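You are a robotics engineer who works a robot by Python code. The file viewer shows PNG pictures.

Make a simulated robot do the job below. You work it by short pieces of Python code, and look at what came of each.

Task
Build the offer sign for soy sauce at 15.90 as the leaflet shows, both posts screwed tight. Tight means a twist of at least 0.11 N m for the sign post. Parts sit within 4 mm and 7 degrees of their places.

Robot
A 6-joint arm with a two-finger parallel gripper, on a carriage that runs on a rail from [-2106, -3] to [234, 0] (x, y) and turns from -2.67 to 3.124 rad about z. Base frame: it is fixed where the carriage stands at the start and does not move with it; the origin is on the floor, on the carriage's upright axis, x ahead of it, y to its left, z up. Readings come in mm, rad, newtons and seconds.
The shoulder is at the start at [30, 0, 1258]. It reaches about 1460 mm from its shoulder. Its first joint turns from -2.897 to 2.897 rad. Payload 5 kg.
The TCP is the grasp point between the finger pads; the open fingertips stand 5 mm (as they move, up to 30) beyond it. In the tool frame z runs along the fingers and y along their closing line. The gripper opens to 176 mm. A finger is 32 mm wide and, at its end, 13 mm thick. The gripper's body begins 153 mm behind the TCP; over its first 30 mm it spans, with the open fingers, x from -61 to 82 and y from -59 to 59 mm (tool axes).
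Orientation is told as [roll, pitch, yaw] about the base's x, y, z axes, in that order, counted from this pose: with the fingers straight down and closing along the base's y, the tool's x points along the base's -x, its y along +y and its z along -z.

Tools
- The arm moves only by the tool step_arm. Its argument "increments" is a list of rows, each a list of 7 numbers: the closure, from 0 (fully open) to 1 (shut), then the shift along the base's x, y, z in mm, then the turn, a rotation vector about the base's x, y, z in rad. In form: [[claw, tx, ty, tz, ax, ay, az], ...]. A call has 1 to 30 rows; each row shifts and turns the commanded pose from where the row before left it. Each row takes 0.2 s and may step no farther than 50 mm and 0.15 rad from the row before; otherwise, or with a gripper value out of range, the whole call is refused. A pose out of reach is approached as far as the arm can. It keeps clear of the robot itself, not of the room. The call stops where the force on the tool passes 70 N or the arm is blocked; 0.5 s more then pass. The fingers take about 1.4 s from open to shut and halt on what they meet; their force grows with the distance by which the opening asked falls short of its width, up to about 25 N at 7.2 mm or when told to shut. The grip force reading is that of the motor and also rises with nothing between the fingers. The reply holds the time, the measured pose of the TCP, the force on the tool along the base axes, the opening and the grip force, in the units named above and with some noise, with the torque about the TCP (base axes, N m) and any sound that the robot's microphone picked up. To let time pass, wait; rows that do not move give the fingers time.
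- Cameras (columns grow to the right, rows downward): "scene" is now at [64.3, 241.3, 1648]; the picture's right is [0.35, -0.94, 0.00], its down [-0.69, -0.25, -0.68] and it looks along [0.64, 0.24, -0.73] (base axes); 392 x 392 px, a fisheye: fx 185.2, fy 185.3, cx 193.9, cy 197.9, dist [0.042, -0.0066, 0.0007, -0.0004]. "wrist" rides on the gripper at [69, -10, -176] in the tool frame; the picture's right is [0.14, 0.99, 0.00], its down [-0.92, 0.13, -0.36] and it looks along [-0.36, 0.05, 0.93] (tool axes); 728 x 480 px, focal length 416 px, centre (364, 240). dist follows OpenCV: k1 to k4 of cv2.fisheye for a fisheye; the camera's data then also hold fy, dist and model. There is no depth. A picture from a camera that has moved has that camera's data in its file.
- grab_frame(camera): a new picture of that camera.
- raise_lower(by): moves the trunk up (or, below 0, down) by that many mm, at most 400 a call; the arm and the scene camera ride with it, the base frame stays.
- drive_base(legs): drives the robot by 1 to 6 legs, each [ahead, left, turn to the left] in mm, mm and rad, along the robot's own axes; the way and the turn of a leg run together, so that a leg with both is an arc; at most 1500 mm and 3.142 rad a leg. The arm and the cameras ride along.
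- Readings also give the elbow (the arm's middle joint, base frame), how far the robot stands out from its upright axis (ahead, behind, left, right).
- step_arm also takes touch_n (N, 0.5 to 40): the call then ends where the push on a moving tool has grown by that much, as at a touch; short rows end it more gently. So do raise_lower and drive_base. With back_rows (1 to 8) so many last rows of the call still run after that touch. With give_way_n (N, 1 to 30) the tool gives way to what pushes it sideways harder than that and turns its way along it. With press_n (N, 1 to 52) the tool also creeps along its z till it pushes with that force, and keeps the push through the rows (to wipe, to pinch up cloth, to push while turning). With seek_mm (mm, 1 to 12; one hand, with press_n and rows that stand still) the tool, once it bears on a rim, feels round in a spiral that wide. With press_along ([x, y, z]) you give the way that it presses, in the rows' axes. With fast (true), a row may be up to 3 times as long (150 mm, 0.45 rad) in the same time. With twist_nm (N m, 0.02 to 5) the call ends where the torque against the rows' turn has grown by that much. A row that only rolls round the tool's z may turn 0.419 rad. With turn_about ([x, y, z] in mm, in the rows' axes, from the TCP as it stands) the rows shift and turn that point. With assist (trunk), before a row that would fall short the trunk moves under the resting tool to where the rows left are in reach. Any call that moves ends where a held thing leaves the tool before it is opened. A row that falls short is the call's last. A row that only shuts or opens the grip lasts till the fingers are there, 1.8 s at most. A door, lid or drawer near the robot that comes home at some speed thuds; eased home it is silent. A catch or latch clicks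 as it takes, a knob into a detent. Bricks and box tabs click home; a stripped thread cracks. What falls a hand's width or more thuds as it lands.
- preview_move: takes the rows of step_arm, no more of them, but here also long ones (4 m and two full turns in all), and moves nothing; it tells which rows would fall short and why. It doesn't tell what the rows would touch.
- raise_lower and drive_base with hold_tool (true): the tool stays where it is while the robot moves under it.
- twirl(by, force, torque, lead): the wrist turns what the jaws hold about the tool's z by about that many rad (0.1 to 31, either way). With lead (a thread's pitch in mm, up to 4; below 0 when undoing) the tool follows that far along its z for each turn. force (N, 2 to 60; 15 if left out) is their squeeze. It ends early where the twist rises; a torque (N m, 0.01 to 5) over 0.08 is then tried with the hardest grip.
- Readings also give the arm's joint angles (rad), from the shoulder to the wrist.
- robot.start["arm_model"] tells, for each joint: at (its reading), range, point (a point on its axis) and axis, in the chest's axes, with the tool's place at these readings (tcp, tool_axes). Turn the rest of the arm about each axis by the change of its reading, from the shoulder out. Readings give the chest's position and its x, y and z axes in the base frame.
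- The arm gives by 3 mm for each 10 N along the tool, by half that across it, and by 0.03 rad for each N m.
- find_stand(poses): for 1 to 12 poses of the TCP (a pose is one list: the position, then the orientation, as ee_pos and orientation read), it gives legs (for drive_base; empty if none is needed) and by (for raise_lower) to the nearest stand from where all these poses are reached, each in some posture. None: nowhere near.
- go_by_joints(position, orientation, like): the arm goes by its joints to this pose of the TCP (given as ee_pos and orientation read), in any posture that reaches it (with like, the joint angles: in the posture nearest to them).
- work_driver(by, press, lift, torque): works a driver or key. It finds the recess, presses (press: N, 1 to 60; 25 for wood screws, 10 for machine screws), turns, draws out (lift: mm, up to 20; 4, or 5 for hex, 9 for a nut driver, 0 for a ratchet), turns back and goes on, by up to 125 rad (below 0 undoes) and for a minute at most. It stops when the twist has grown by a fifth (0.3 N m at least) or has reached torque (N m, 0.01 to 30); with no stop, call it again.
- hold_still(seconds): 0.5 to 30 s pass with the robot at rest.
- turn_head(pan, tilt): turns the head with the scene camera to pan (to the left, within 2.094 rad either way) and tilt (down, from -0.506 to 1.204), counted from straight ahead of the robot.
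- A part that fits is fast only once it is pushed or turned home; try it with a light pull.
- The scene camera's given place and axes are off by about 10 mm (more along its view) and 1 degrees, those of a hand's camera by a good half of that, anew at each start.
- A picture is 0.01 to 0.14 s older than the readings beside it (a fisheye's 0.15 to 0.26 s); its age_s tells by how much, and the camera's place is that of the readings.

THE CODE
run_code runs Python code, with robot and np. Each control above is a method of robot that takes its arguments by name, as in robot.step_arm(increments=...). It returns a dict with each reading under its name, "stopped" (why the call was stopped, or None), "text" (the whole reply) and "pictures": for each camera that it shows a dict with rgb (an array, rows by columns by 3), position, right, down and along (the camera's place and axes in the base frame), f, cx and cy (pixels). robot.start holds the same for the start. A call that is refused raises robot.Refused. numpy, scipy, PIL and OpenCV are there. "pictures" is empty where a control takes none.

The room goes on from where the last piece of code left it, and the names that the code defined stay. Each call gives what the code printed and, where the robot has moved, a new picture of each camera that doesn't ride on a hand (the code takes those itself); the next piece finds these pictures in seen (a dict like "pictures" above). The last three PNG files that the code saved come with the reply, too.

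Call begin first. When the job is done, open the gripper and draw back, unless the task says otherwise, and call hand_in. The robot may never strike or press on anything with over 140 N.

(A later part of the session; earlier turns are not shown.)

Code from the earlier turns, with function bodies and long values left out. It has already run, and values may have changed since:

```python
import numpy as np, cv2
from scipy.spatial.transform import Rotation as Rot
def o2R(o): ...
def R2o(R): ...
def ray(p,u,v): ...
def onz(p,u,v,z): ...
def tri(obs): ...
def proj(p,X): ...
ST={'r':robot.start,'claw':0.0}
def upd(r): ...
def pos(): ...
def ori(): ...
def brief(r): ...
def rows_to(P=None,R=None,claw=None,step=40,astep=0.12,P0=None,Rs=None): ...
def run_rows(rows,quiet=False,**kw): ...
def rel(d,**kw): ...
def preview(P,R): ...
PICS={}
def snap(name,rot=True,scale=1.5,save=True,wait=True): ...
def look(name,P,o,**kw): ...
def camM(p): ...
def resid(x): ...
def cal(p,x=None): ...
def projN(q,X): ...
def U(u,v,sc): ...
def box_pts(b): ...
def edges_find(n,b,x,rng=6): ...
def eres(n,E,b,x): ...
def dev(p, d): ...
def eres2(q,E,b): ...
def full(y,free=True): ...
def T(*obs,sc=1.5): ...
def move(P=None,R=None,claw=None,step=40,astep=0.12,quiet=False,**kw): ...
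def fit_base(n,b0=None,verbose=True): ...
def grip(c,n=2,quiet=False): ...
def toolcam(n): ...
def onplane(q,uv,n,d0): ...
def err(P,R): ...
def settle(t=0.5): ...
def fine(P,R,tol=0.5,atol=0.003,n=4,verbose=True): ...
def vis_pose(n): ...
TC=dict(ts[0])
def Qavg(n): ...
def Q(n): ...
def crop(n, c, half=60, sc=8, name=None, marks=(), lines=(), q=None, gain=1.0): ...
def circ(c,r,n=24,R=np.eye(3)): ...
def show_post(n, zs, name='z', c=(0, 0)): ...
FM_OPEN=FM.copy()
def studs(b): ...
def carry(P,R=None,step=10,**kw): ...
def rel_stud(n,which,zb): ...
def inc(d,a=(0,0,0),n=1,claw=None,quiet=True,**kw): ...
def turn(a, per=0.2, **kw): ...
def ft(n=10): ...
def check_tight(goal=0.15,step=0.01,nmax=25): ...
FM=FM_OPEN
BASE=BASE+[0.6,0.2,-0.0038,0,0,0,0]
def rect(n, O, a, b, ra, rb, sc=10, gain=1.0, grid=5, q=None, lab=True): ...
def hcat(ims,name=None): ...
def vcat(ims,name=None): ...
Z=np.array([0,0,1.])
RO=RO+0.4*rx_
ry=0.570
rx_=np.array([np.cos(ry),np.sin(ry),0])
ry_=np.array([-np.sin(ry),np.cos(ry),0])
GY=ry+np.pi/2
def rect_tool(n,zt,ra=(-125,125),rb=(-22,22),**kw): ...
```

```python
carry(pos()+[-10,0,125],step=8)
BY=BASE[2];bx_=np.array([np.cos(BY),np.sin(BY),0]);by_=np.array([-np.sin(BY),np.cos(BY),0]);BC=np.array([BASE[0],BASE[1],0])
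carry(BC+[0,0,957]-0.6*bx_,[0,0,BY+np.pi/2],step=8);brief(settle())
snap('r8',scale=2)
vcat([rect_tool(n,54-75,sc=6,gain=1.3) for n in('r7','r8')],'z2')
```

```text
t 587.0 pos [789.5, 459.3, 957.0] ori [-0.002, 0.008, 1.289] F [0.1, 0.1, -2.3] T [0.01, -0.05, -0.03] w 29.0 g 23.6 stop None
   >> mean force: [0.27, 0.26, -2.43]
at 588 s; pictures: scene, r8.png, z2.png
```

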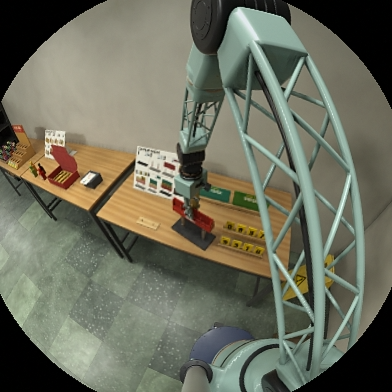

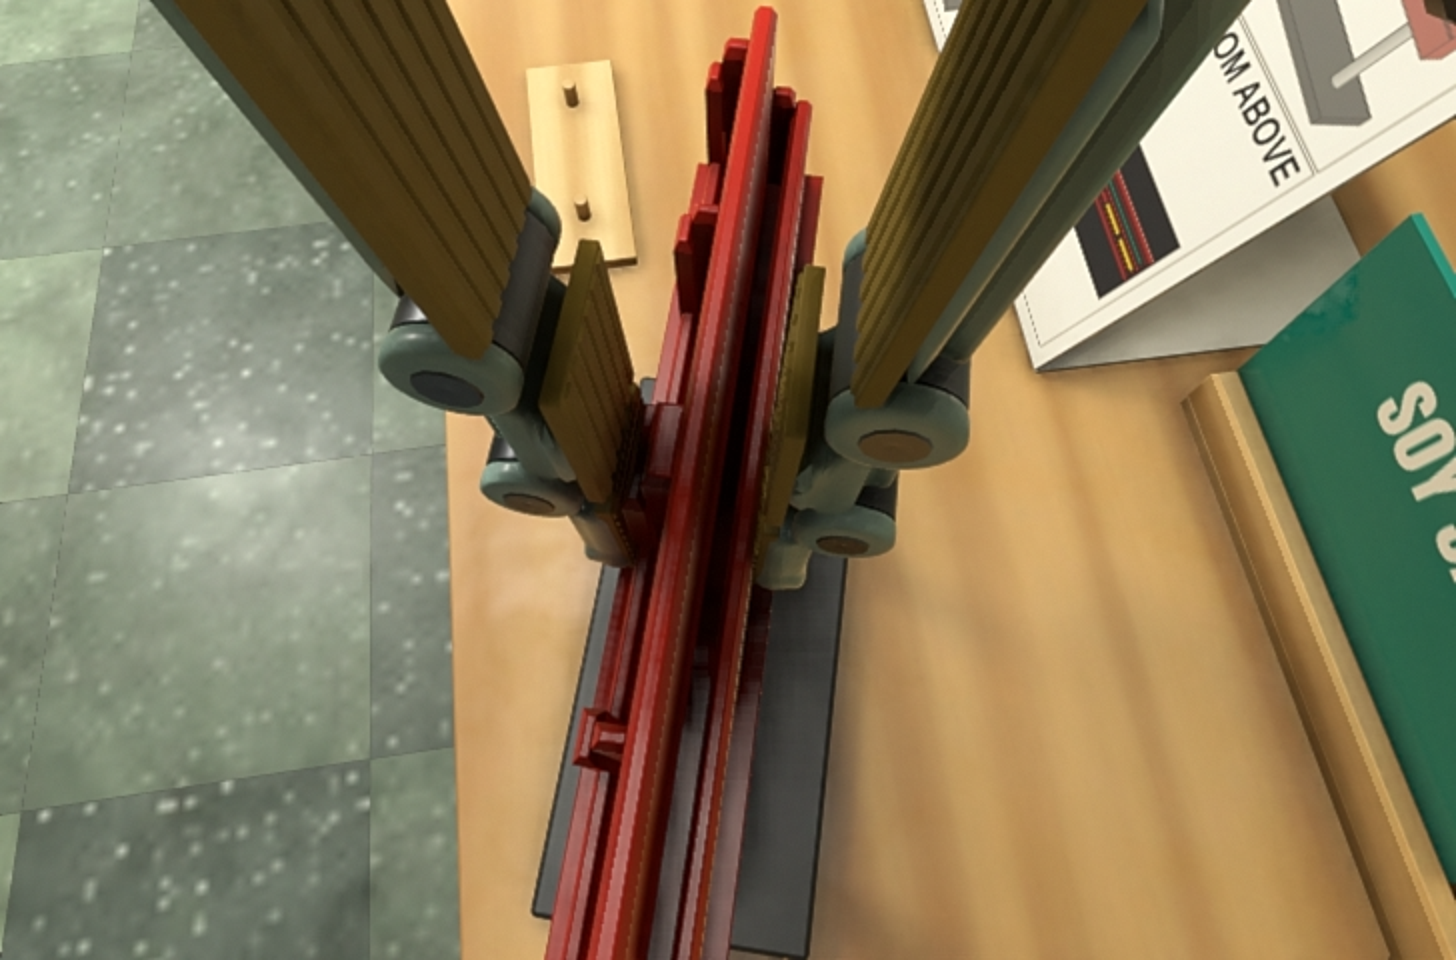

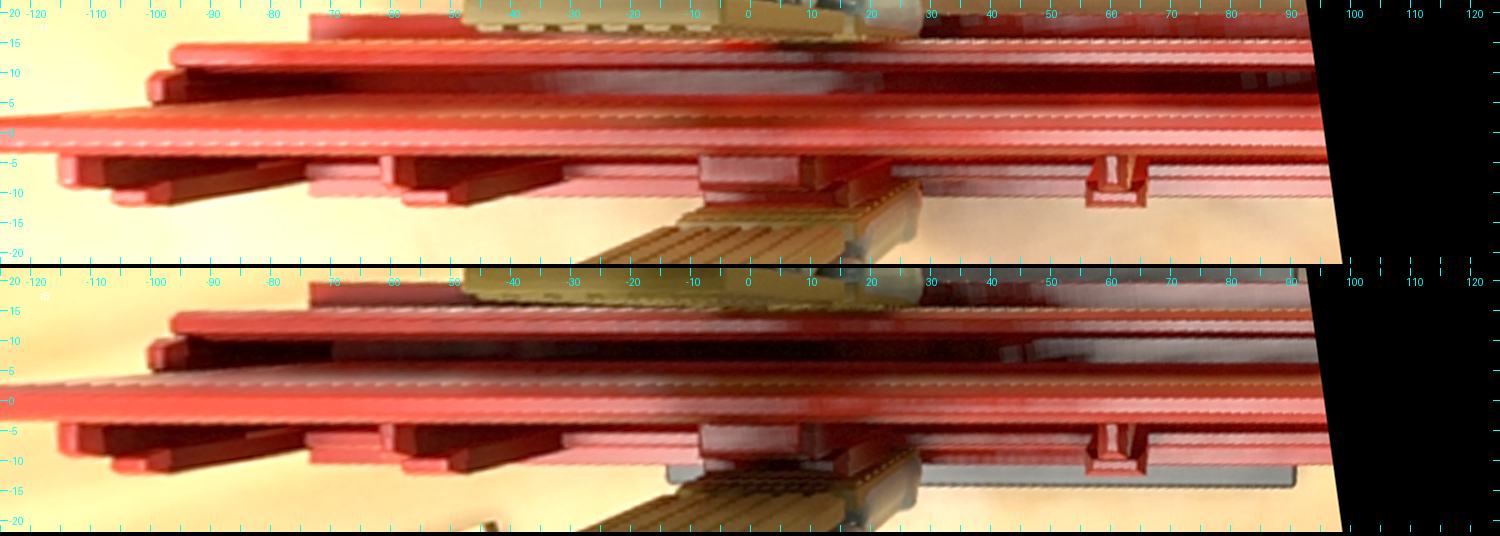

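```python
def mask_for(n):
    a=PICS[n]['rgb'].astype(int);red=((a[...,0]>1.9*a[...,1])&(a[...,0]>45)).astype(np.uint8)
    yel=((a[...,2]<0.3*a[...,1])&(a[...,0]>90)).astype(np.uint8)
    m=cv2.dilate(red|yel,np.ones((7,7),np.uint8))
    mask=np.full((960,1456),255,np.uint8)
    cv2.fillPoly(mask,[np.array([(120,0),(480,0),(570,200),(610,230),(645,400),(640,580),(570,570),(470,510),(370,380),(380,300)]),np.array([(930,0),(1280,0),(990,370),(980,460),(905,480),(905,560),(815,600),(745,600),(790,250)])],0)
    f=cv2.resize(mask,(728,480),interpolation=cv2.INTER_NEAREST)[::-1,::-1].copy();f[m>0]=0
    return f
def handpose(n):
    q=cal(PICS[n]);Rt=camM(q)@camM(TC).T;return q['position']-Rt@TC['position'],Rt
def rail_off(n):
    global FM
    FM=mask_for(n);b=fit_base(n);t,Rt=handpose(n)
    hl,hr=t+Rt@[-69.8,-0.6,54],t+Rt@[70.2,-0.6,54];sl,sr=studs(b);sl[2]=sr[2]=b[5]+114.8
    dl,dr=sl-hl,sr-hr
    d=(dl+dr)/2;dyaw=-((dl-dr)@bx_)/140
    print('left',dl,'right',dr,'mean',d,'dyaw %.4f'%dyaw)
    return d,dyaw
d,dyaw=rail_off('r8')
rv=Rot.from_matrix(o2R([0,0,ST['r']['orientation'][2]])@ori().T).as_rotvec()
inc([d[0],d[1],-8],[rv[0],rv[1],dyaw],n=2);settle()
for i in range(4):
    snap('r9',save=False);print(pos(),ST['r']['orientation']);d,dyaw=rail_off('r9')
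    if np.linalg.norm(d[:2])<0.7 and abs(dyaw)<0.006: break
    inc([d[0]*.8,d[1]*.8,0],[0,0,dyaw*.8]);settle()
```

```text
r8 n 47 d [0.3  6.54 0.42] dyaw -0.0022 res 0.04
left [  2.58   4.91 -13.66] right [  1.49   5.23 -14.78] mean [  2.03   5.07 -14.22] dyaw -0.0081
[792.1 464.4 948.8] [-0.004, -0.005, 1.28]
r9 n 54 d [ 0.1  -0.6   0.75] dyaw -0.0007 res 0.04
left [-1.92 -6.86 -6.57] right [-1.65 -6.94 -5.99] mean [-1.79 -6.9  -6.28] dyaw 0.0020
[791.  459.3 950. ] [-0.004, -0.005, 1.28]
r9 n 50 d [ 0.77 -0.48  1.23] dyaw 0.0002 res 0.03
left [-0.92 -1.13 -6.76] right [-0.6  -1.23 -6.13] mean [-0.76 -1.18 -6.44] dyaw 0.0024
[790.4 457.8 949.6] [-0.004, -0.005, 1.28]
r9 n 51 d [ 0.53 -0.72  0.47] dyaw 0.0004 res 0.05
left [-0.17 -0.71 -7.03] right [ 0.22 -0.83 -6.29] mean [ 0.03 -0.77 -6.66] dyaw 0.0029
[791.  457.9 951.2] [-0.005, -0.004, 1.289]
r9 n 49 d [ 0.79 -0.81  0.75] dyaw -0.0012 res 0.07
left [ 0.15 -0.06 -7.42] right [-0.77  0.22 -6.83] mean [-0.31  0.08 -7.12] dyaw -0.0069
at 595 s; pictures: scene
```

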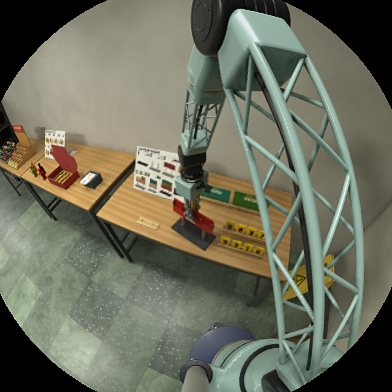

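```python
snap('r9',save=False);print(pos(),ST['r']['orientation']);d,dyaw=rail_off('r9')
z0=pos()[2]
r=inc([0,0,-36],n=30,touch_n=5,quiet=False)
print(ft(4));print('sank',z0-pos()[2])
snap('r10',scale=2);rail_off('r10')
vcat([rect_tool(n,54-75,sc=6,gain=1.3) for n in('r8','r10')],'z2')
```

```text
[789.2 458.  951.4] [-0.005, -0.004, 1.279]
r9 n 50 d [ 0.04  0.06 -0.81] dyaw -0.0015 res 0.02
left [ 0.21  0.42 -7.34] right [ 0.45  0.34 -6.8 ] mean [ 0.33  0.38 -7.07] dyaw 0.0019
t 601.0 pos [790.4, 458.1, 922.8] ori [-0.009, -0.007, 1.282] F [2.7, -0.3, -2.5] T [-0.03, -0.13, 0.05] w 29.0 g 23.8 stop stopped in row 26: the force on the tool changed by as much as was asked; the commanded pose now lies on the row's line, as far along as the tool got
   >> joints allow a turn about the tool's z of: [3.491, -2.443]
   >> stopped in row 26: the force on the tool changed by as much as was asked; the commanded pose now lies on the row's line, as far along as the tool got
(array([ 3.32, -0.7 , -2.23]), array([-0.04, -0.14,  0.07]))
sank 28.600000000000023
r10 n 57 d [ 0.54 -1.35  0.65] dyaw 0.0010 res 0.07
left [-1.02  0.31 20.21] right [-0.88  0.26 20.73] mean [-0.95  0.29 20.47] dyaw 0.0010
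at 604 s; pictures: scene, r10.png, z2.png
```

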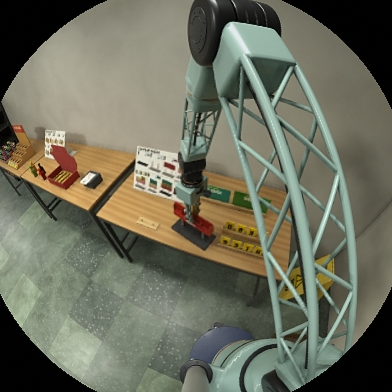

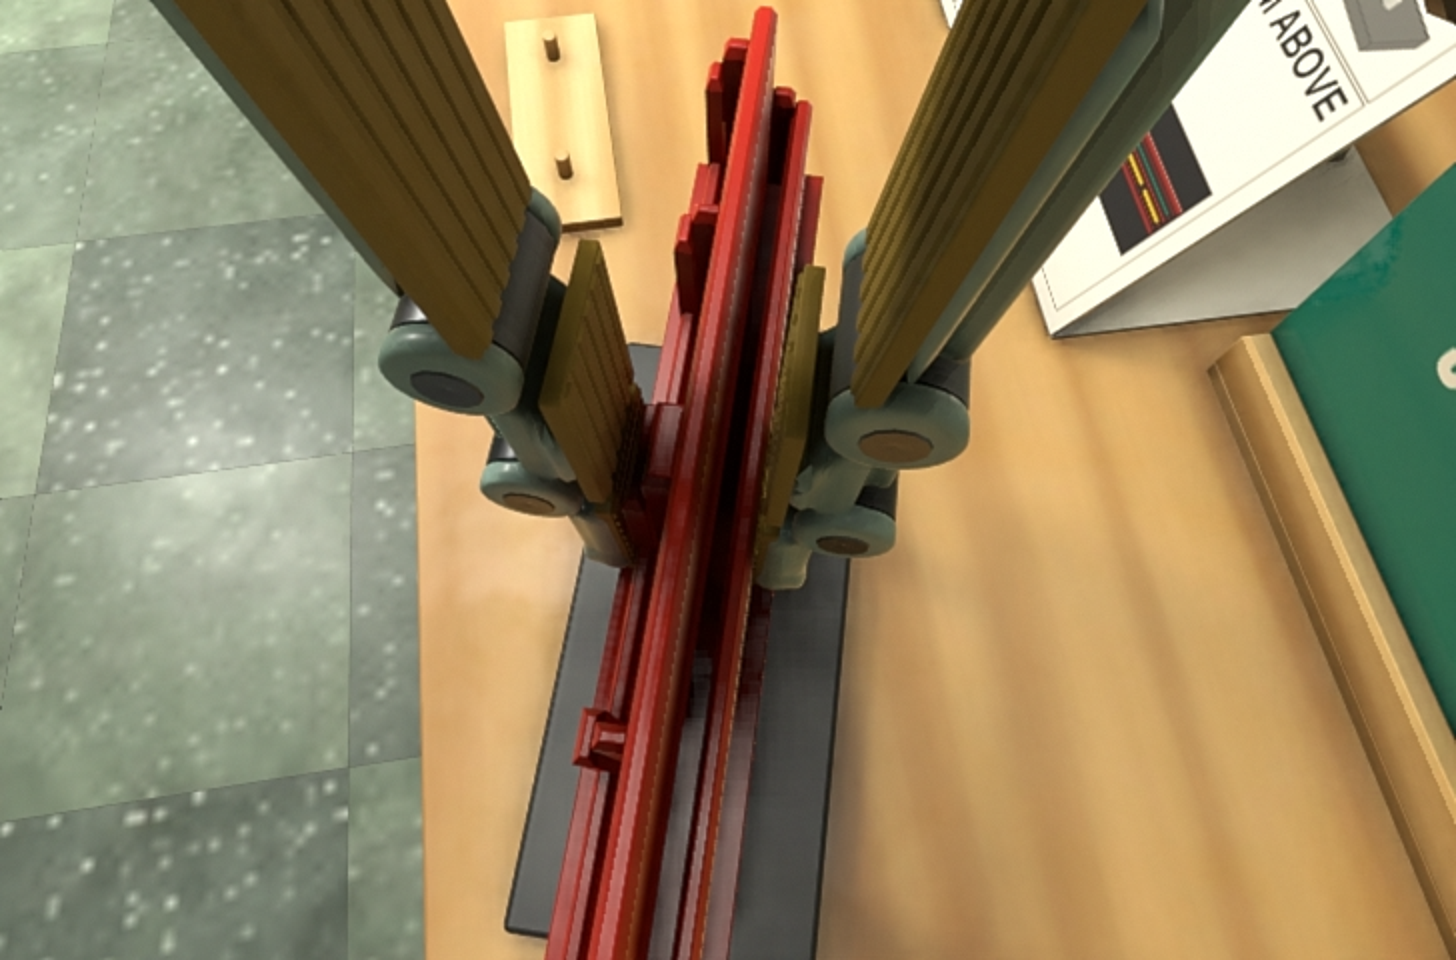

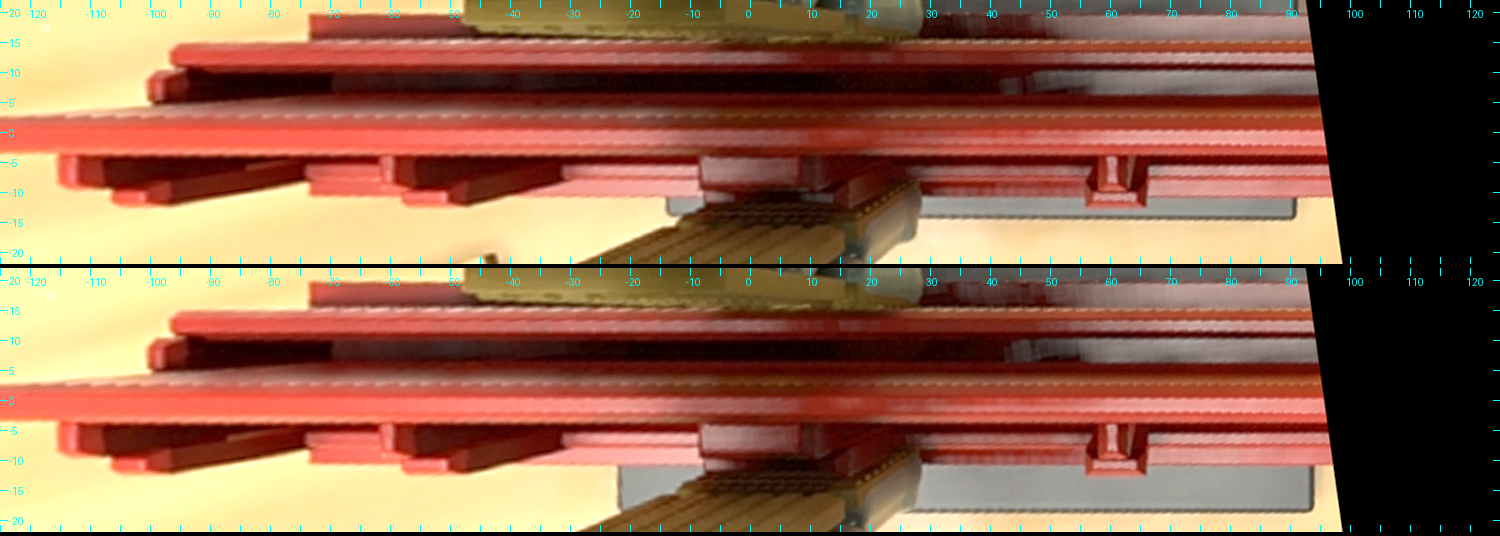

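```python
inc([0.7,-0.1,0],[0.005,0.004,0]);print(ft(3),pos(),ST['r']['orientation'])
for f in (6,14):
    r=run_rows([[1,0,0,0,0,0,0]]*10,press_n=f)
    snap('r11',save=False);rail_off('r11')
vcat([rect_tool(n,54-75,sc=6,gain=1.3) for n in('r8','r11')],'z2')
```

```text
(array([ 1.47, -0.64, -2.78]), array([-0.02, -0.07,  0.01])) [790.8 458.1 923. ] [0.001, -0.006, 1.281]
t 607.8 pos [790.7, 458.0, 922.5] ori [-0.001, -0.006, 1.281] F [4.3, 0.2, 5.3] T [-0.3, -0.06, 0.0] w 29.0 g 24.0 stop None
   >> mean force: [3.19, -1.55, 3.06]
   >> joints allow a turn about the tool's z of: [3.491, -2.269]
r11 n 52 d [-0.4  -0.81  0.43] dyaw 0.0016 res 0.05
left [-0.65  0.38 20.32] right [-0.64  0.37 21.12] mean [-0.65  0.37 20.72] dyaw 0.0000
t 610.8 pos [790.8, 458.0, 922.4] ori [0.001, -0.006, 1.281] F [0.2, -3.6, 9.2] T [0.17, 0.03, 0.05] w 29.0 g 24.2 stop None
   >> mean force: [2.67, -3.02, 10.84]
   >> joints allow a turn about the tool's z of: [3.491, -2.269]
r11 n 52 d [-0.37 -0.7   0.47] dyaw 0.0017 res 0.05
left [-0.71  0.31 20.32] right [-0.72  0.31 21.17] mean [-0.71  0.31 20.75] dyaw -0.0000
at 611 s; pictures: scene, z2.png
```

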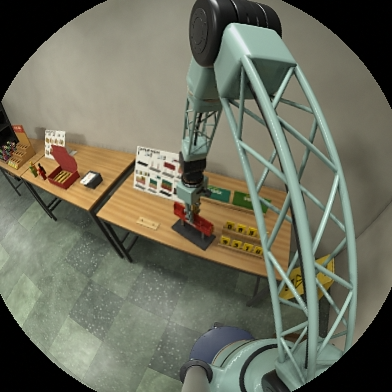

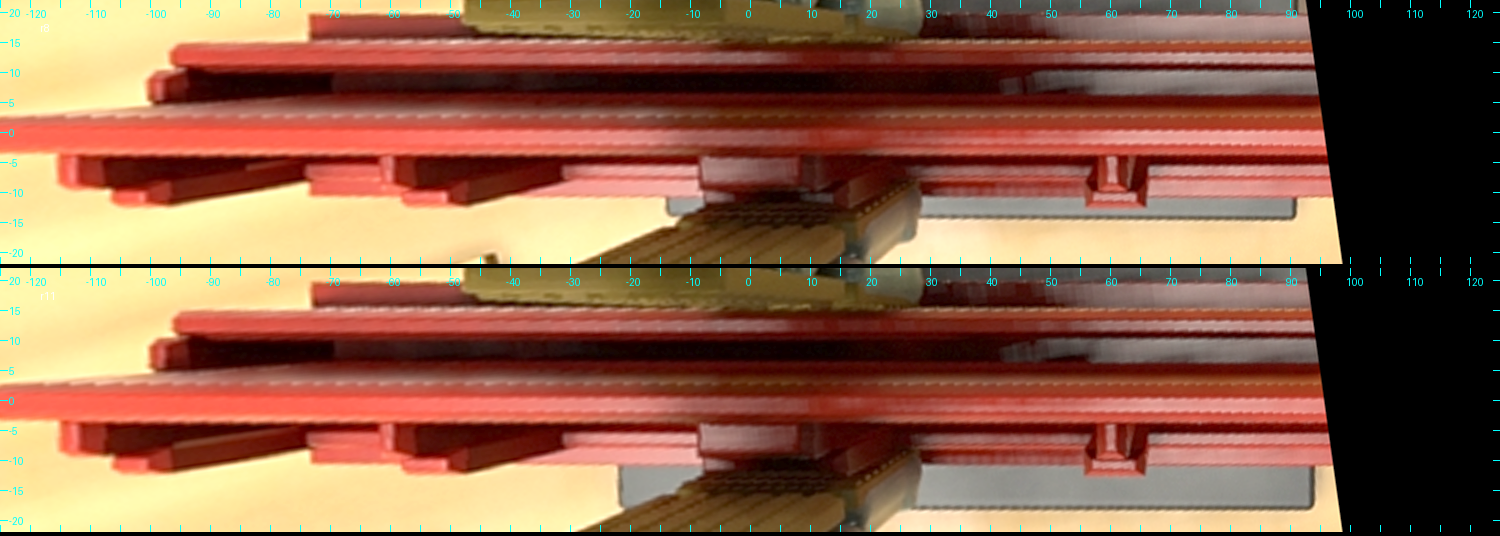

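```python
inc([0,0,3],n=2);print(ft(2))
grip(0.78,2,quiet=True);grip(0.68,2,quiet=True);brief(settle())
move(pos()+[0,0,80],step=10,quiet=True);settle()
snap('s1',scale=1.5)
move(BC+[0,0,1020]-60*bx_,[0,0,BY],quiet=True)
grip(0,3,quiet=True)
look('s2',BC+[0,0,1000]-110*bx_,[0,0,BY],scale=2);print(ST['r']['joint angles'])
FM=FM_OPEN;fit_base('s2')
```

```text
(array([ 1.29, -0.95,  2.81]), array([-0.07, -0.02, -0.01]))
t 615.7 pos [790.9, 457.9, 922.8] ori [0.001, -0.006, 1.281] F [-0.1, 0.1, 0.0] T [-0.02, 0.01, -0.02] w 56.0 g 0.1 stop None
   >> mean force: [0.29, 0.21, 0.1]
s2 [ 684.7  490.5 1000.4] [0.004, -0.007, -0.286]
[-0.824, 0.651, 0.0, 2.059, -0.007, 0.428, 1.115]
s2 n 69 d [0.63 0.56 0.54] dyaw -0.0009 res 0.07
at 626 s; pictures: scene, s1.png, s2.png
```

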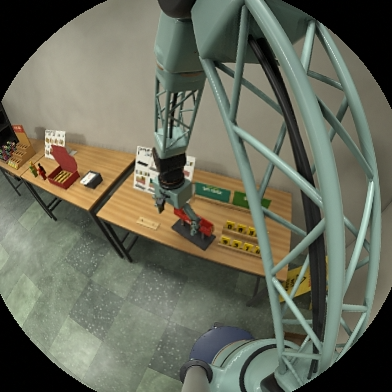

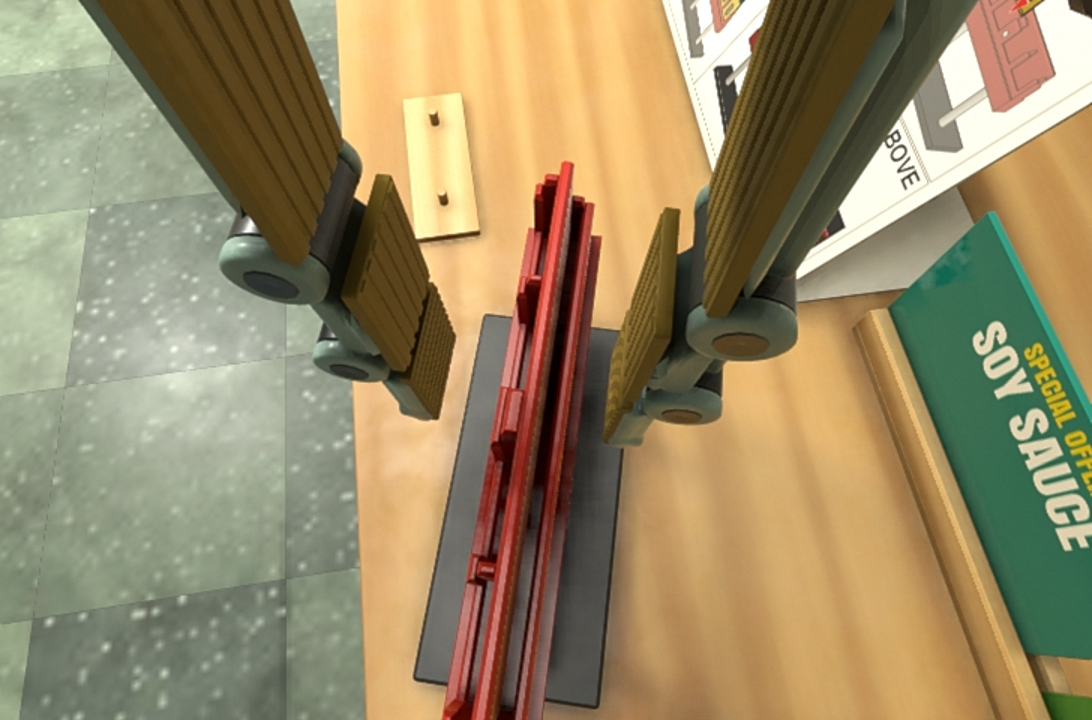

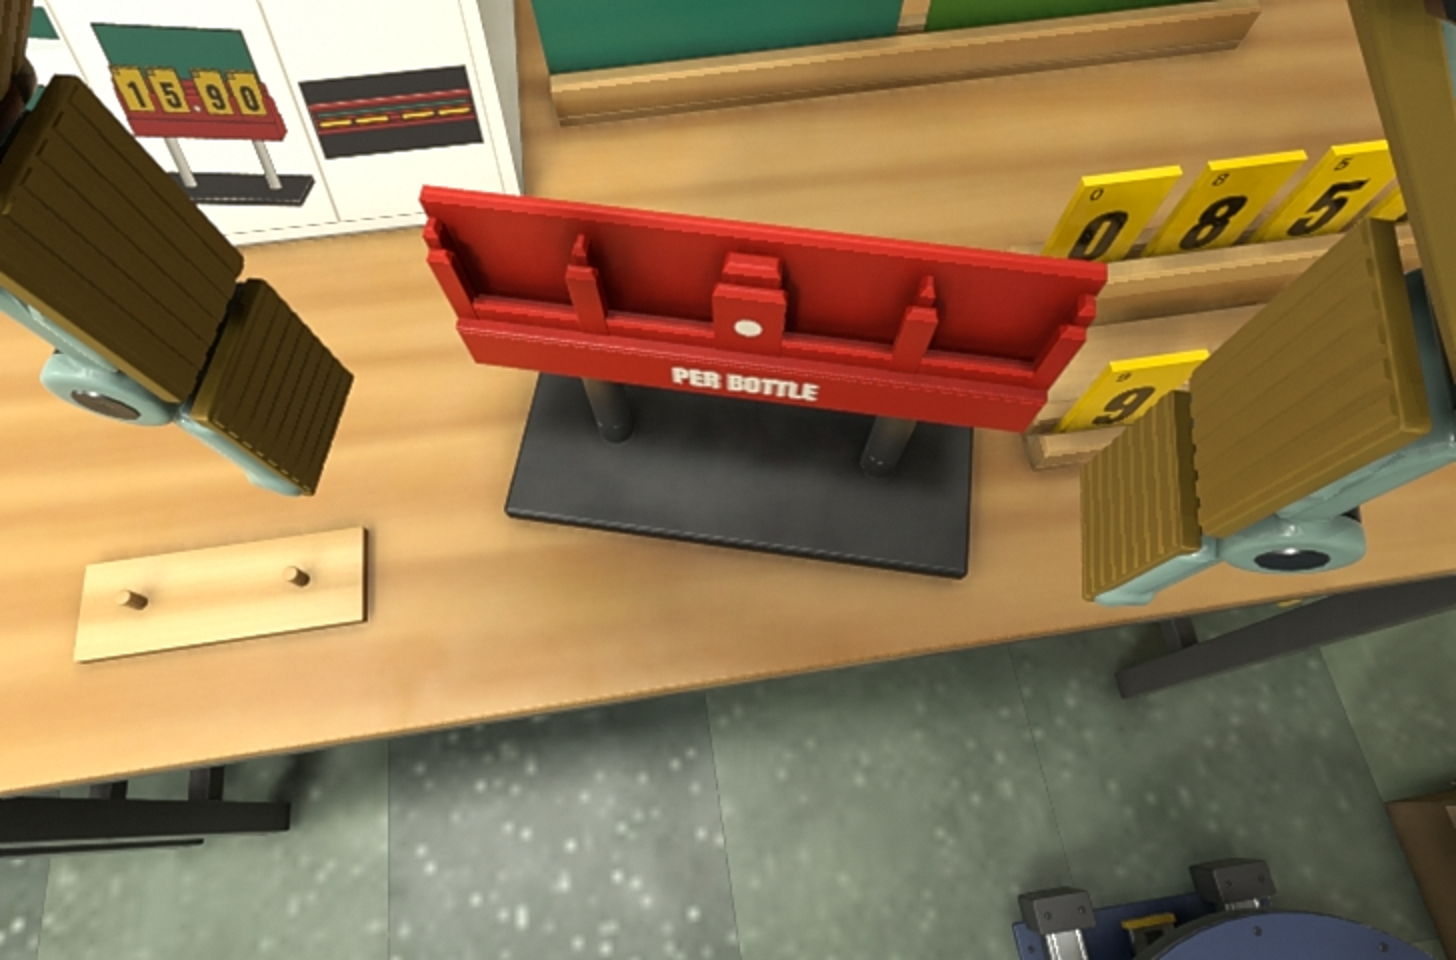

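```python
look('s3',BC+[0,0,1000]-70*bx_+60*by_,[0,0,BY-0.8],scale=2);fit_base('s3')
look('s4',BC+[0,0,1000]-70*bx_-40*by_,[0,0,BY+0.7],scale=2);fit_base('s4')
SO=BC+[0,0,865.8]
hcat([vcat([rect(n,SO-19.3*bx_,-by_,Z,(-125,-85),(-12,40),sc=8,gain=1.3) for n in(a,)]) for a in('s2','s3','s4')]+[rect(n,SO-19.3*bx_,-by_,Z,(85,125),(-12,40),sc=8,gain=1.3) for n in('s2','s3','s4')],'z1')
```

```text
s3 [740.7 534.4 999.1] [0.0, 0.003, -1.089]
s3 n 67 d [0.22 0.01 0.3 ] dyaw -0.0002 res 0.04
s4 [ 713.4  439.8 1001.5] [-0.004, 0.002, 0.408]
s4 n 64 d [0.   0.41 0.34] dyaw 0.0002 res 0.05
at 633 s; pictures: scene, s3.png, s4.png, z1.png
```

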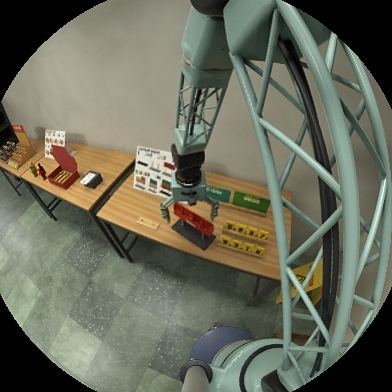

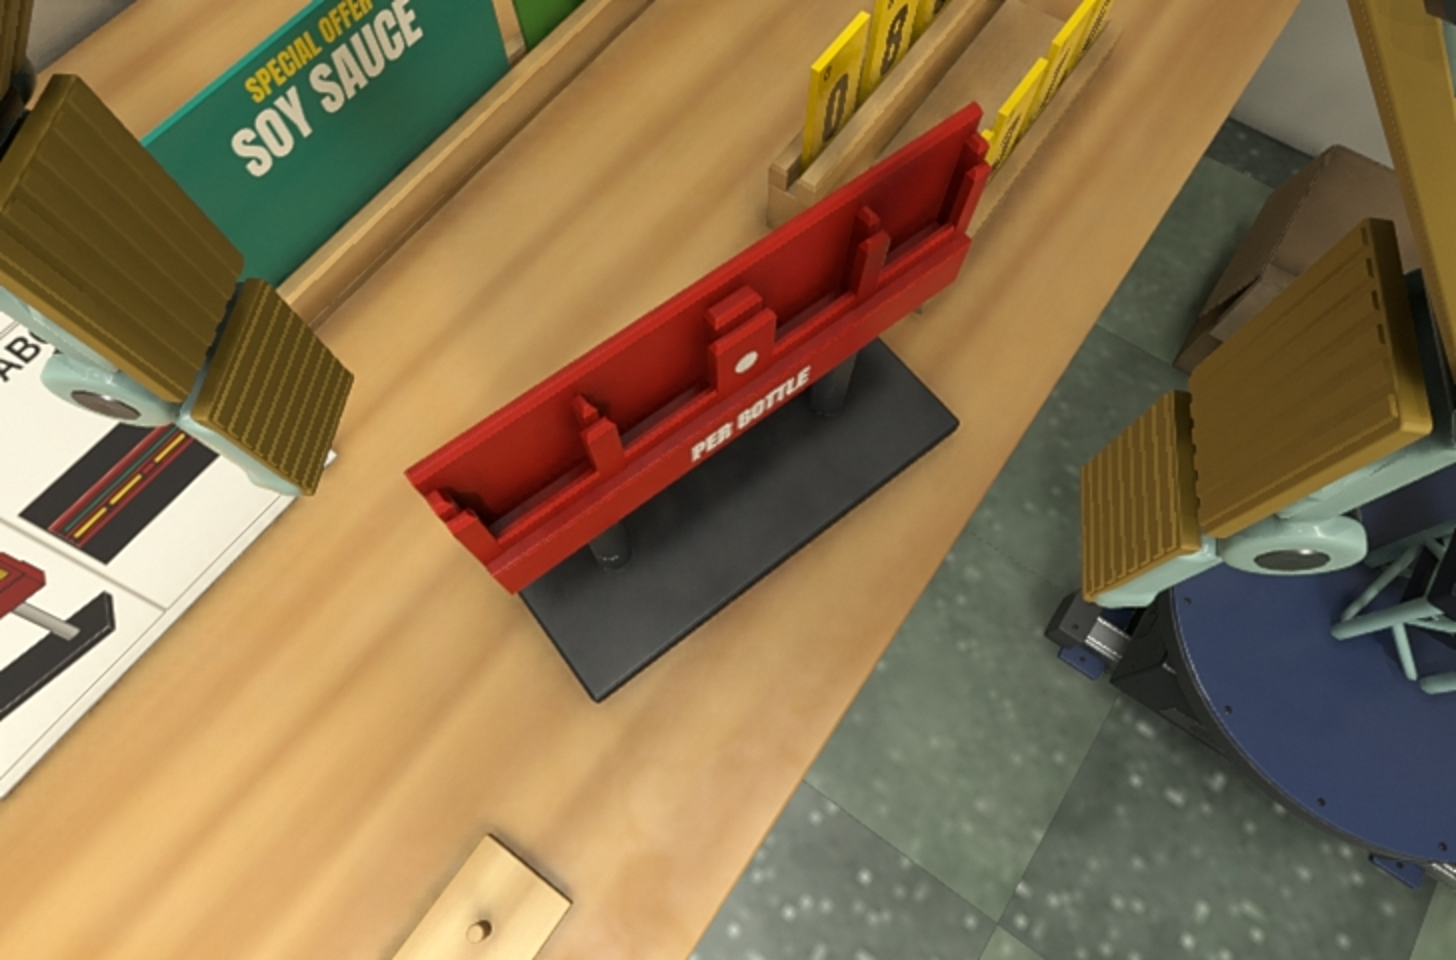

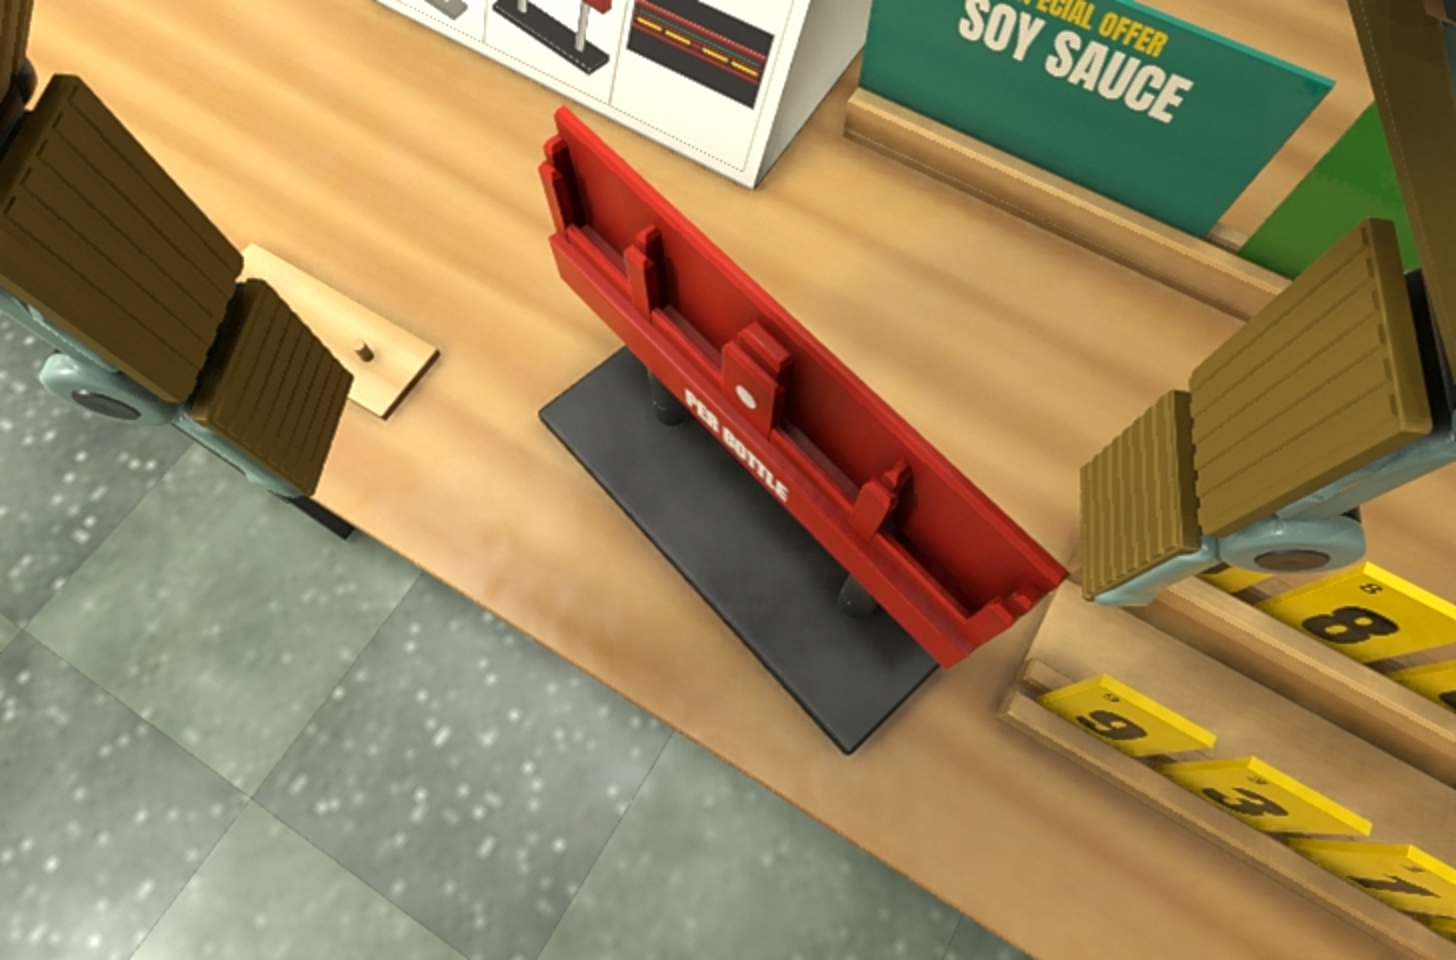

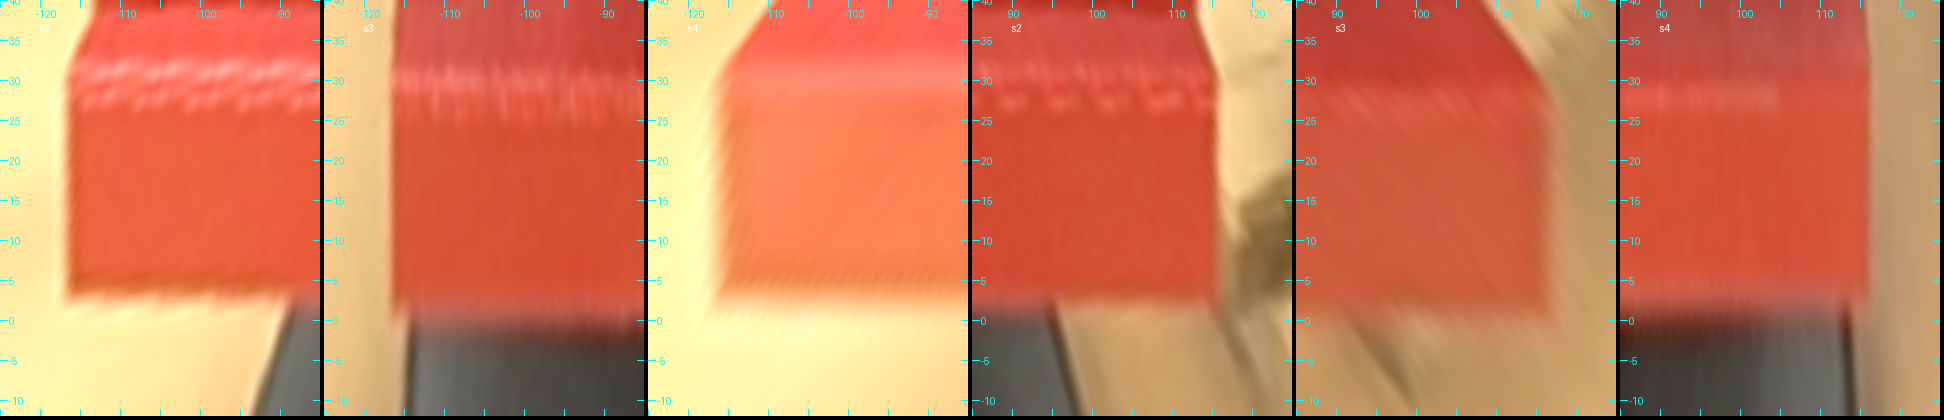

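```python
X,e=T(('s2',748,328),('s3',746,362),('s4',745,397),sc=2);print('dot',X,e,(X-SO)@bx_,(X-SO)@by_)
X,e=T(('s2',423,185),('s3',404,471),('s4',564,105),sc=2);print('wall top L back',X,e,(X-SO)@bx_,(X-SO)@by_)
X,e=T(('s2',1107,265),('s3',975,101),('s4',1069,573),sc=2);print('wall top R back',X,e,(X-SO)@bx_,(X-SO)@by_)
print('leaflet corner',T(('s4',755,188),('f2',479,294),('f1',526,242),('base1',539,239),('r3',683,938),('red1',1097,322),sc=2))
print('0 top L back',T(('t2',367,348),('b7',1128,214),('f2',1106,243),('s2',1084,177),sc=2))
print('0 top R back',T(('t2',500,364),('t1',470,385),('b7',1314,234),('f2',1215,233),('s2',1180,166),sc=2))
print('9 top L back',T(('t2',331,601),('t1',256,617),('b7',1085,549),('s4',1104,675),sc=2))
print('9 top R back',T(('t2',467,619),('t1',401,639),('b7',1273,574),('s4',1214,734),sc=2))
print('1 top',T(('t2',687,653),('t1',639,682),sc=2),T(('t2',828,672),('t1',790,706),sc=2))
print('5 top',T(('t2',723,394),('t1',689,420),sc=2),T(('t2',862,411),('t1',826,441),sc=2))
print('card top',tri([(Q('c13'),*U(458,59,1.5)),(Q('s1'),*U(988,212,1.5)),(Q('r8'),*U(1414,213,2)),(Q('p1'),*U(1071,257,2))]),tri([(Q('c13'),*U(781,91,1.5)),(Q('s4'),*U(1337,81,2)),(Q('c9'),*U(800,9,1.5))]))
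```

```text
dot [776.48 462.75 915.56] [0.22, 0.19, 0.1] -15.351383212361718 0.5158790485441163
wall top L back [825.92 568.66 953.28] [0.34, 0.34, 0.08] 1.7482241256951525 116.13596416475754
wall top R back [759.44 346.86 953.22] [0.31, 0.35, 0.28] 1.4339106923453144 -115.41585372326561
leaflet corner (array([968.96, 567.23, 766.61]), [1.33, 1.07, 0.57, 0.92, 0.19, 0.44])
0 top L back (array([855.48, 294.47, 878.78]), [0.37, 0.2, 0.28, 0.31])
0 top R back (array([855.21, 248.82, 878.99]), [0.23, 0.36, 0.36, 0.47, 0.12])
9 top L back (array([775.47, 294.65, 848.2 ]), [0.29, 0.31, 0.34, 0.27])
9 top R back (array([776.24, 248.97, 847.84]), [0.33, 0.21, 0.75, 0.83])
1 top (array([776.08, 175.  , 846.03]), [0.03, 0.03]) (array([776.63, 128.54, 845.95]), [0.0, 0.0])
5 top (array([855.75, 174.67, 877.69]), [0.06, 0.06]) (array([856.35, 128.93, 877.32]), [0.11, 0.11])
card top (array([1045.71,  541.86,  905.26]), [1.53, 1.28, 0.41, 0.72]) (array([1050.97,  321.23,  903.59]), [0.61, 1.15, 0.57])
at 633 s; pictures: none, as the robot has not moved
```

```python
print(T(('s2',477,363),('s3',514,596),('s4',560,275),sc=2),T(('s2',1028,430),('s3',956,281),('s4',948,667),sc=2))
def preview_path(wps,step=45,astep=0.12):
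    P0,Rs=pos(),ori();rows=[]
    for P,o in wps:
        R=o2R(o);rows+=rows_to(P,R,step=step,astep=astep,P0=P0,Rs=Rs);P0,Rs=np.array(P,float),R
    r=robot.preview_move(increments=rows[:30]);print(len(rows),r['text'])
    return r
wps=[([640,560,1000],[0,0,BY]),([630,520,960],[0,-0.6,BY]),([640,503,850],[0,-1.1,BY])]
r=preview_path(wps)
```

```text
(array([804.88, 574.66, 870.17]), [0.32, 1.01, 0.93]) (array([739.69, 351.73, 868.47]), [1.25, 1.61, 0.86])
16 would fall short: row 13, 14, 15, 16 (row 13: joint 6 at its end (1 is at the shoulder); short by 11.0 mm and 0.052 rad; another posture of the arm reaches the last pose; with assist the robot looks for a place from which the rows are in reach)
at 633 s; pictures: scene
```

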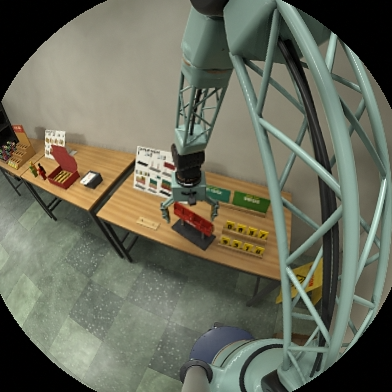

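```python
def tilted(az,tilt,roll):
    # tool leaning by tilt from straight down toward azimuth az; roll = yaw it has before leaning, relative to az
    ax=np.array([-np.sin(az),np.cos(az),0]);return Rot.from_rotvec(-tilt*ax).as_matrix()@o2R([0,0,az+roll])
def preview_path(wps,step=50,astep=0.15):
    P0,Rs=pos(),ori();rows=[]
    for P,R in wps:
        if np.shape(R)==(3,):R=o2R(R)
        rows+=rows_to(P,R,step=step,astep=astep,P0=P0,Rs=Rs);P0,Rs=np.array(P,float),R
    r=robot.preview_move(increments=rows[:30]);print(len(rows),r['text'])
    return r
for roll in (0.8,1.2):
    wps=[([620,560,1020],tilted(BY,0,roll)),([610,530,960],tilted(BY,0.7,roll)),([640,503,860],tilted(BY,1.25,roll))]
    preview_path(wps)
    R=wps[-1][1];print(wps[-1][0]+R@TC['position'],R@TC['along'])
```

```text
13 every row is in reach
[447.29 496.72 882.27] [ 1.    0.01 -0.09]
13 every row is in reach
[452.66 485.3  907.58] [ 0.97  0.08 -0.21]
at 633 s; pictures: scene
```

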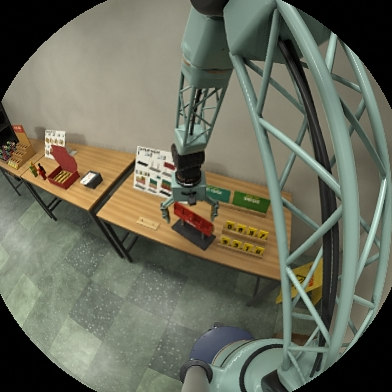

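```python
print('table edge',onz(Q('base1'),*U(600,900,2),764),onz(Q('s2'),*U(700,692,2),764))
LOW=[([620,560,1020],tilted(BY,0,0.8)),([605,530,960],tilted(BY,0.7,0.8)),([612,520,858],tilted(BY,1.25,0.8))]
for P,R in LOW:
    r=move(P,R,quiet=True,step=30,astep=0.1);print(r['joint angles'],r['elbow'])
settle(1);snap('low1',scale=2)
vcat([rect('low1',SO,-by_,Z,(-125,125),(-110,20),sc=6,gain=1.3)],'z1')
```

```text
table edge [671.02 476.4  764.  ] [669.55 500.45 764.  ]
[-0.963, 0.639, 0.0, 2.018, -0.005, 0.485, 0.457] [474.4, 349.6, 1747.2]
[-1.288, 0.796, 0.0, 2.189, -1.382, 0.707, 2.098] [365.6, 476.6, 1675.2]
[-1.443, 1.222, 0.0, 2.033, -1.442, 1.241, 2.459] [308.6, 621.0, 1433.4]
at 640 s; pictures: scene, low1.png, z1.png
```

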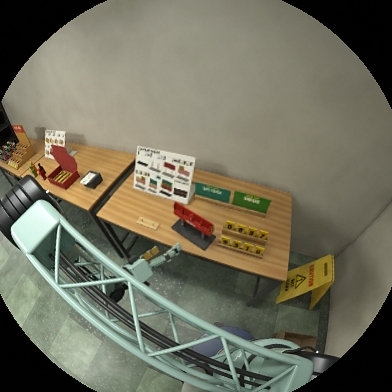

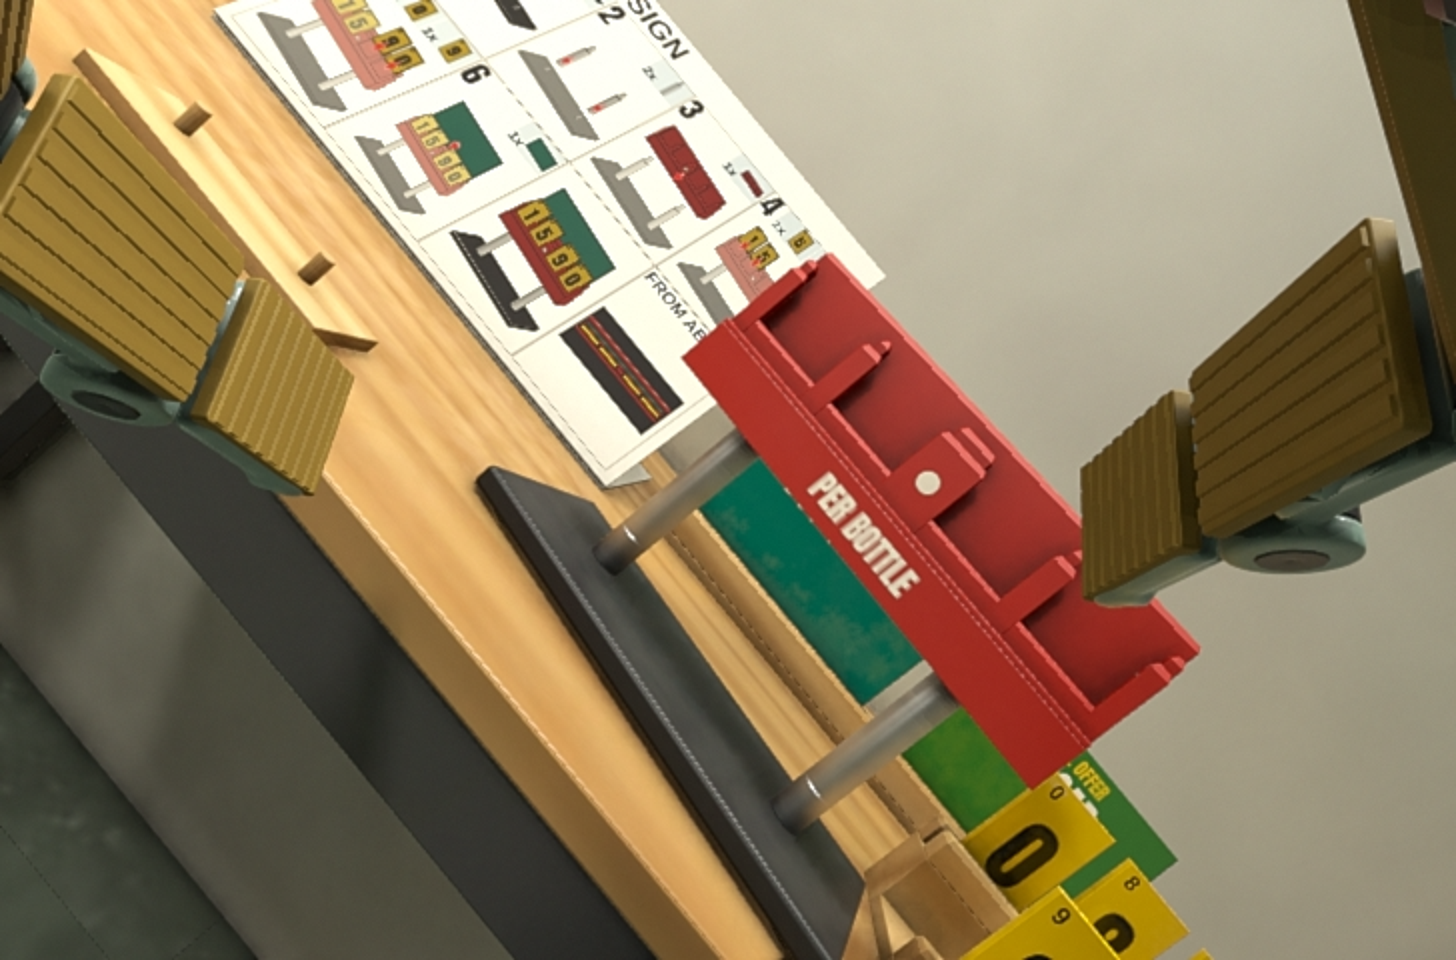

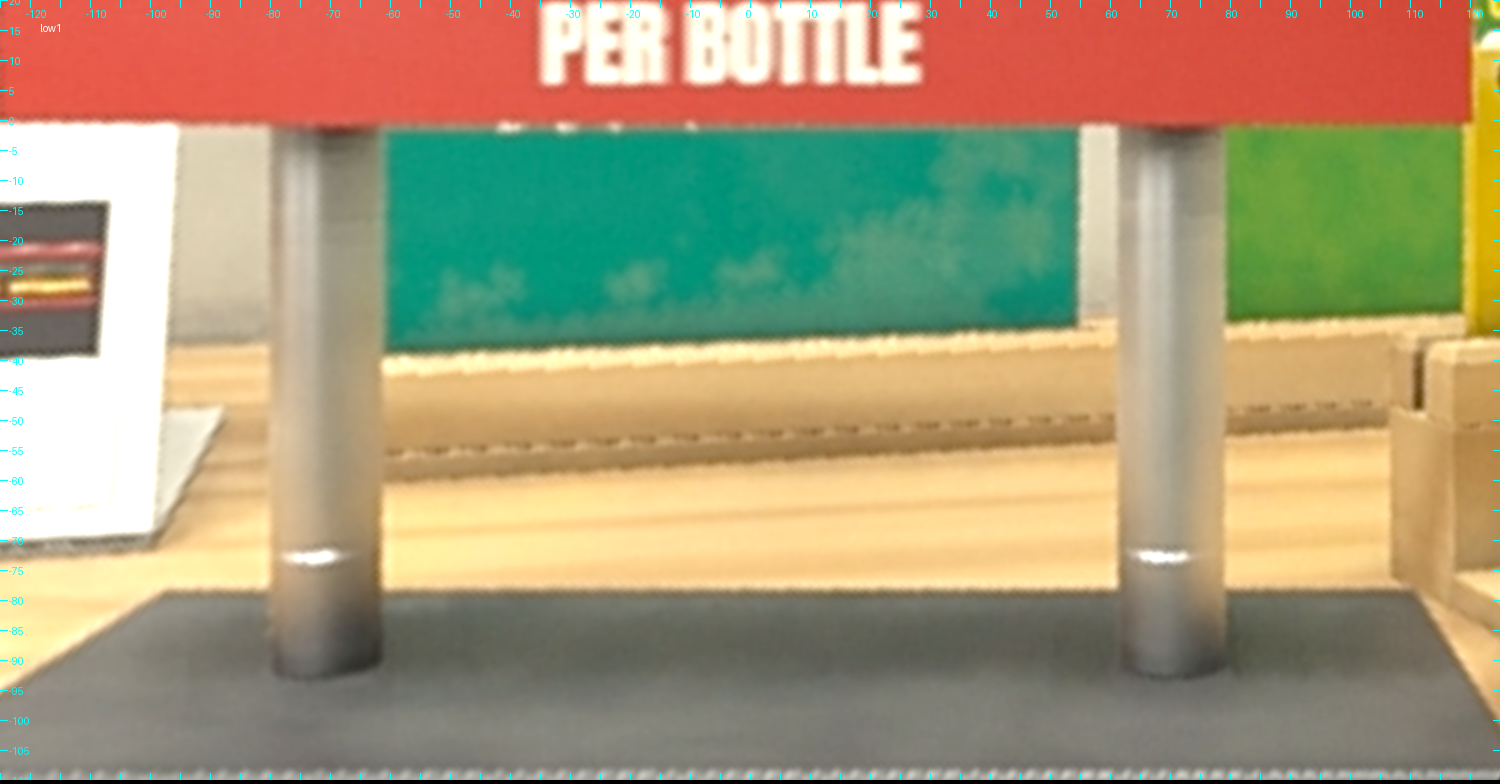

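```python
vcat([rect('low1',SO-14.5*bx_,-by_,Z,(-125,125),(20,95),sc=6,gain=1.2),rect('low1',SO-3*bx_,-by_,Z,(-125,125),(20,95),sc=6,gain=1.2)],'z1')
for P,R in LOW[1::-1]:
    r=move(P,R,quiet=True,step=30,astep=0.1)
print(r['joint angles'])
move([680,400,1030],[0,0,-0.5],quiet=True)
move([770,200,1000],[0,0,-np.pi/2],claw=0.8,quiet=True);settle()
move([773.5,151.8,905],[0,0,-np.pi/2],quiet=True,step=25);settle()
snap('u1',scale=2);print(pos(),ST['r']['orientation'],ST['r']['joint angles'])
X_=np.array([1.,0,0]);Y_=np.array([0,1.,0])
vcat([rect(n,[773,152,848],-Y_,X_,(-100,100),(-15,15),sc=7,gain=1.0) for n in('t2','t3','u1')],'z2')
```

```text
[-0.963, 0.639, 0.0, 2.012, -0.016, 0.497, 0.469]
[774.  151.7 906.3] [0.002, -0.003, -1.566] [-0.274, 0.74, 0.0, 2.295, -0.023, 0.108, 1.862]
at 651 s; pictures: scene, z1.png, u1.png, z2.png
```

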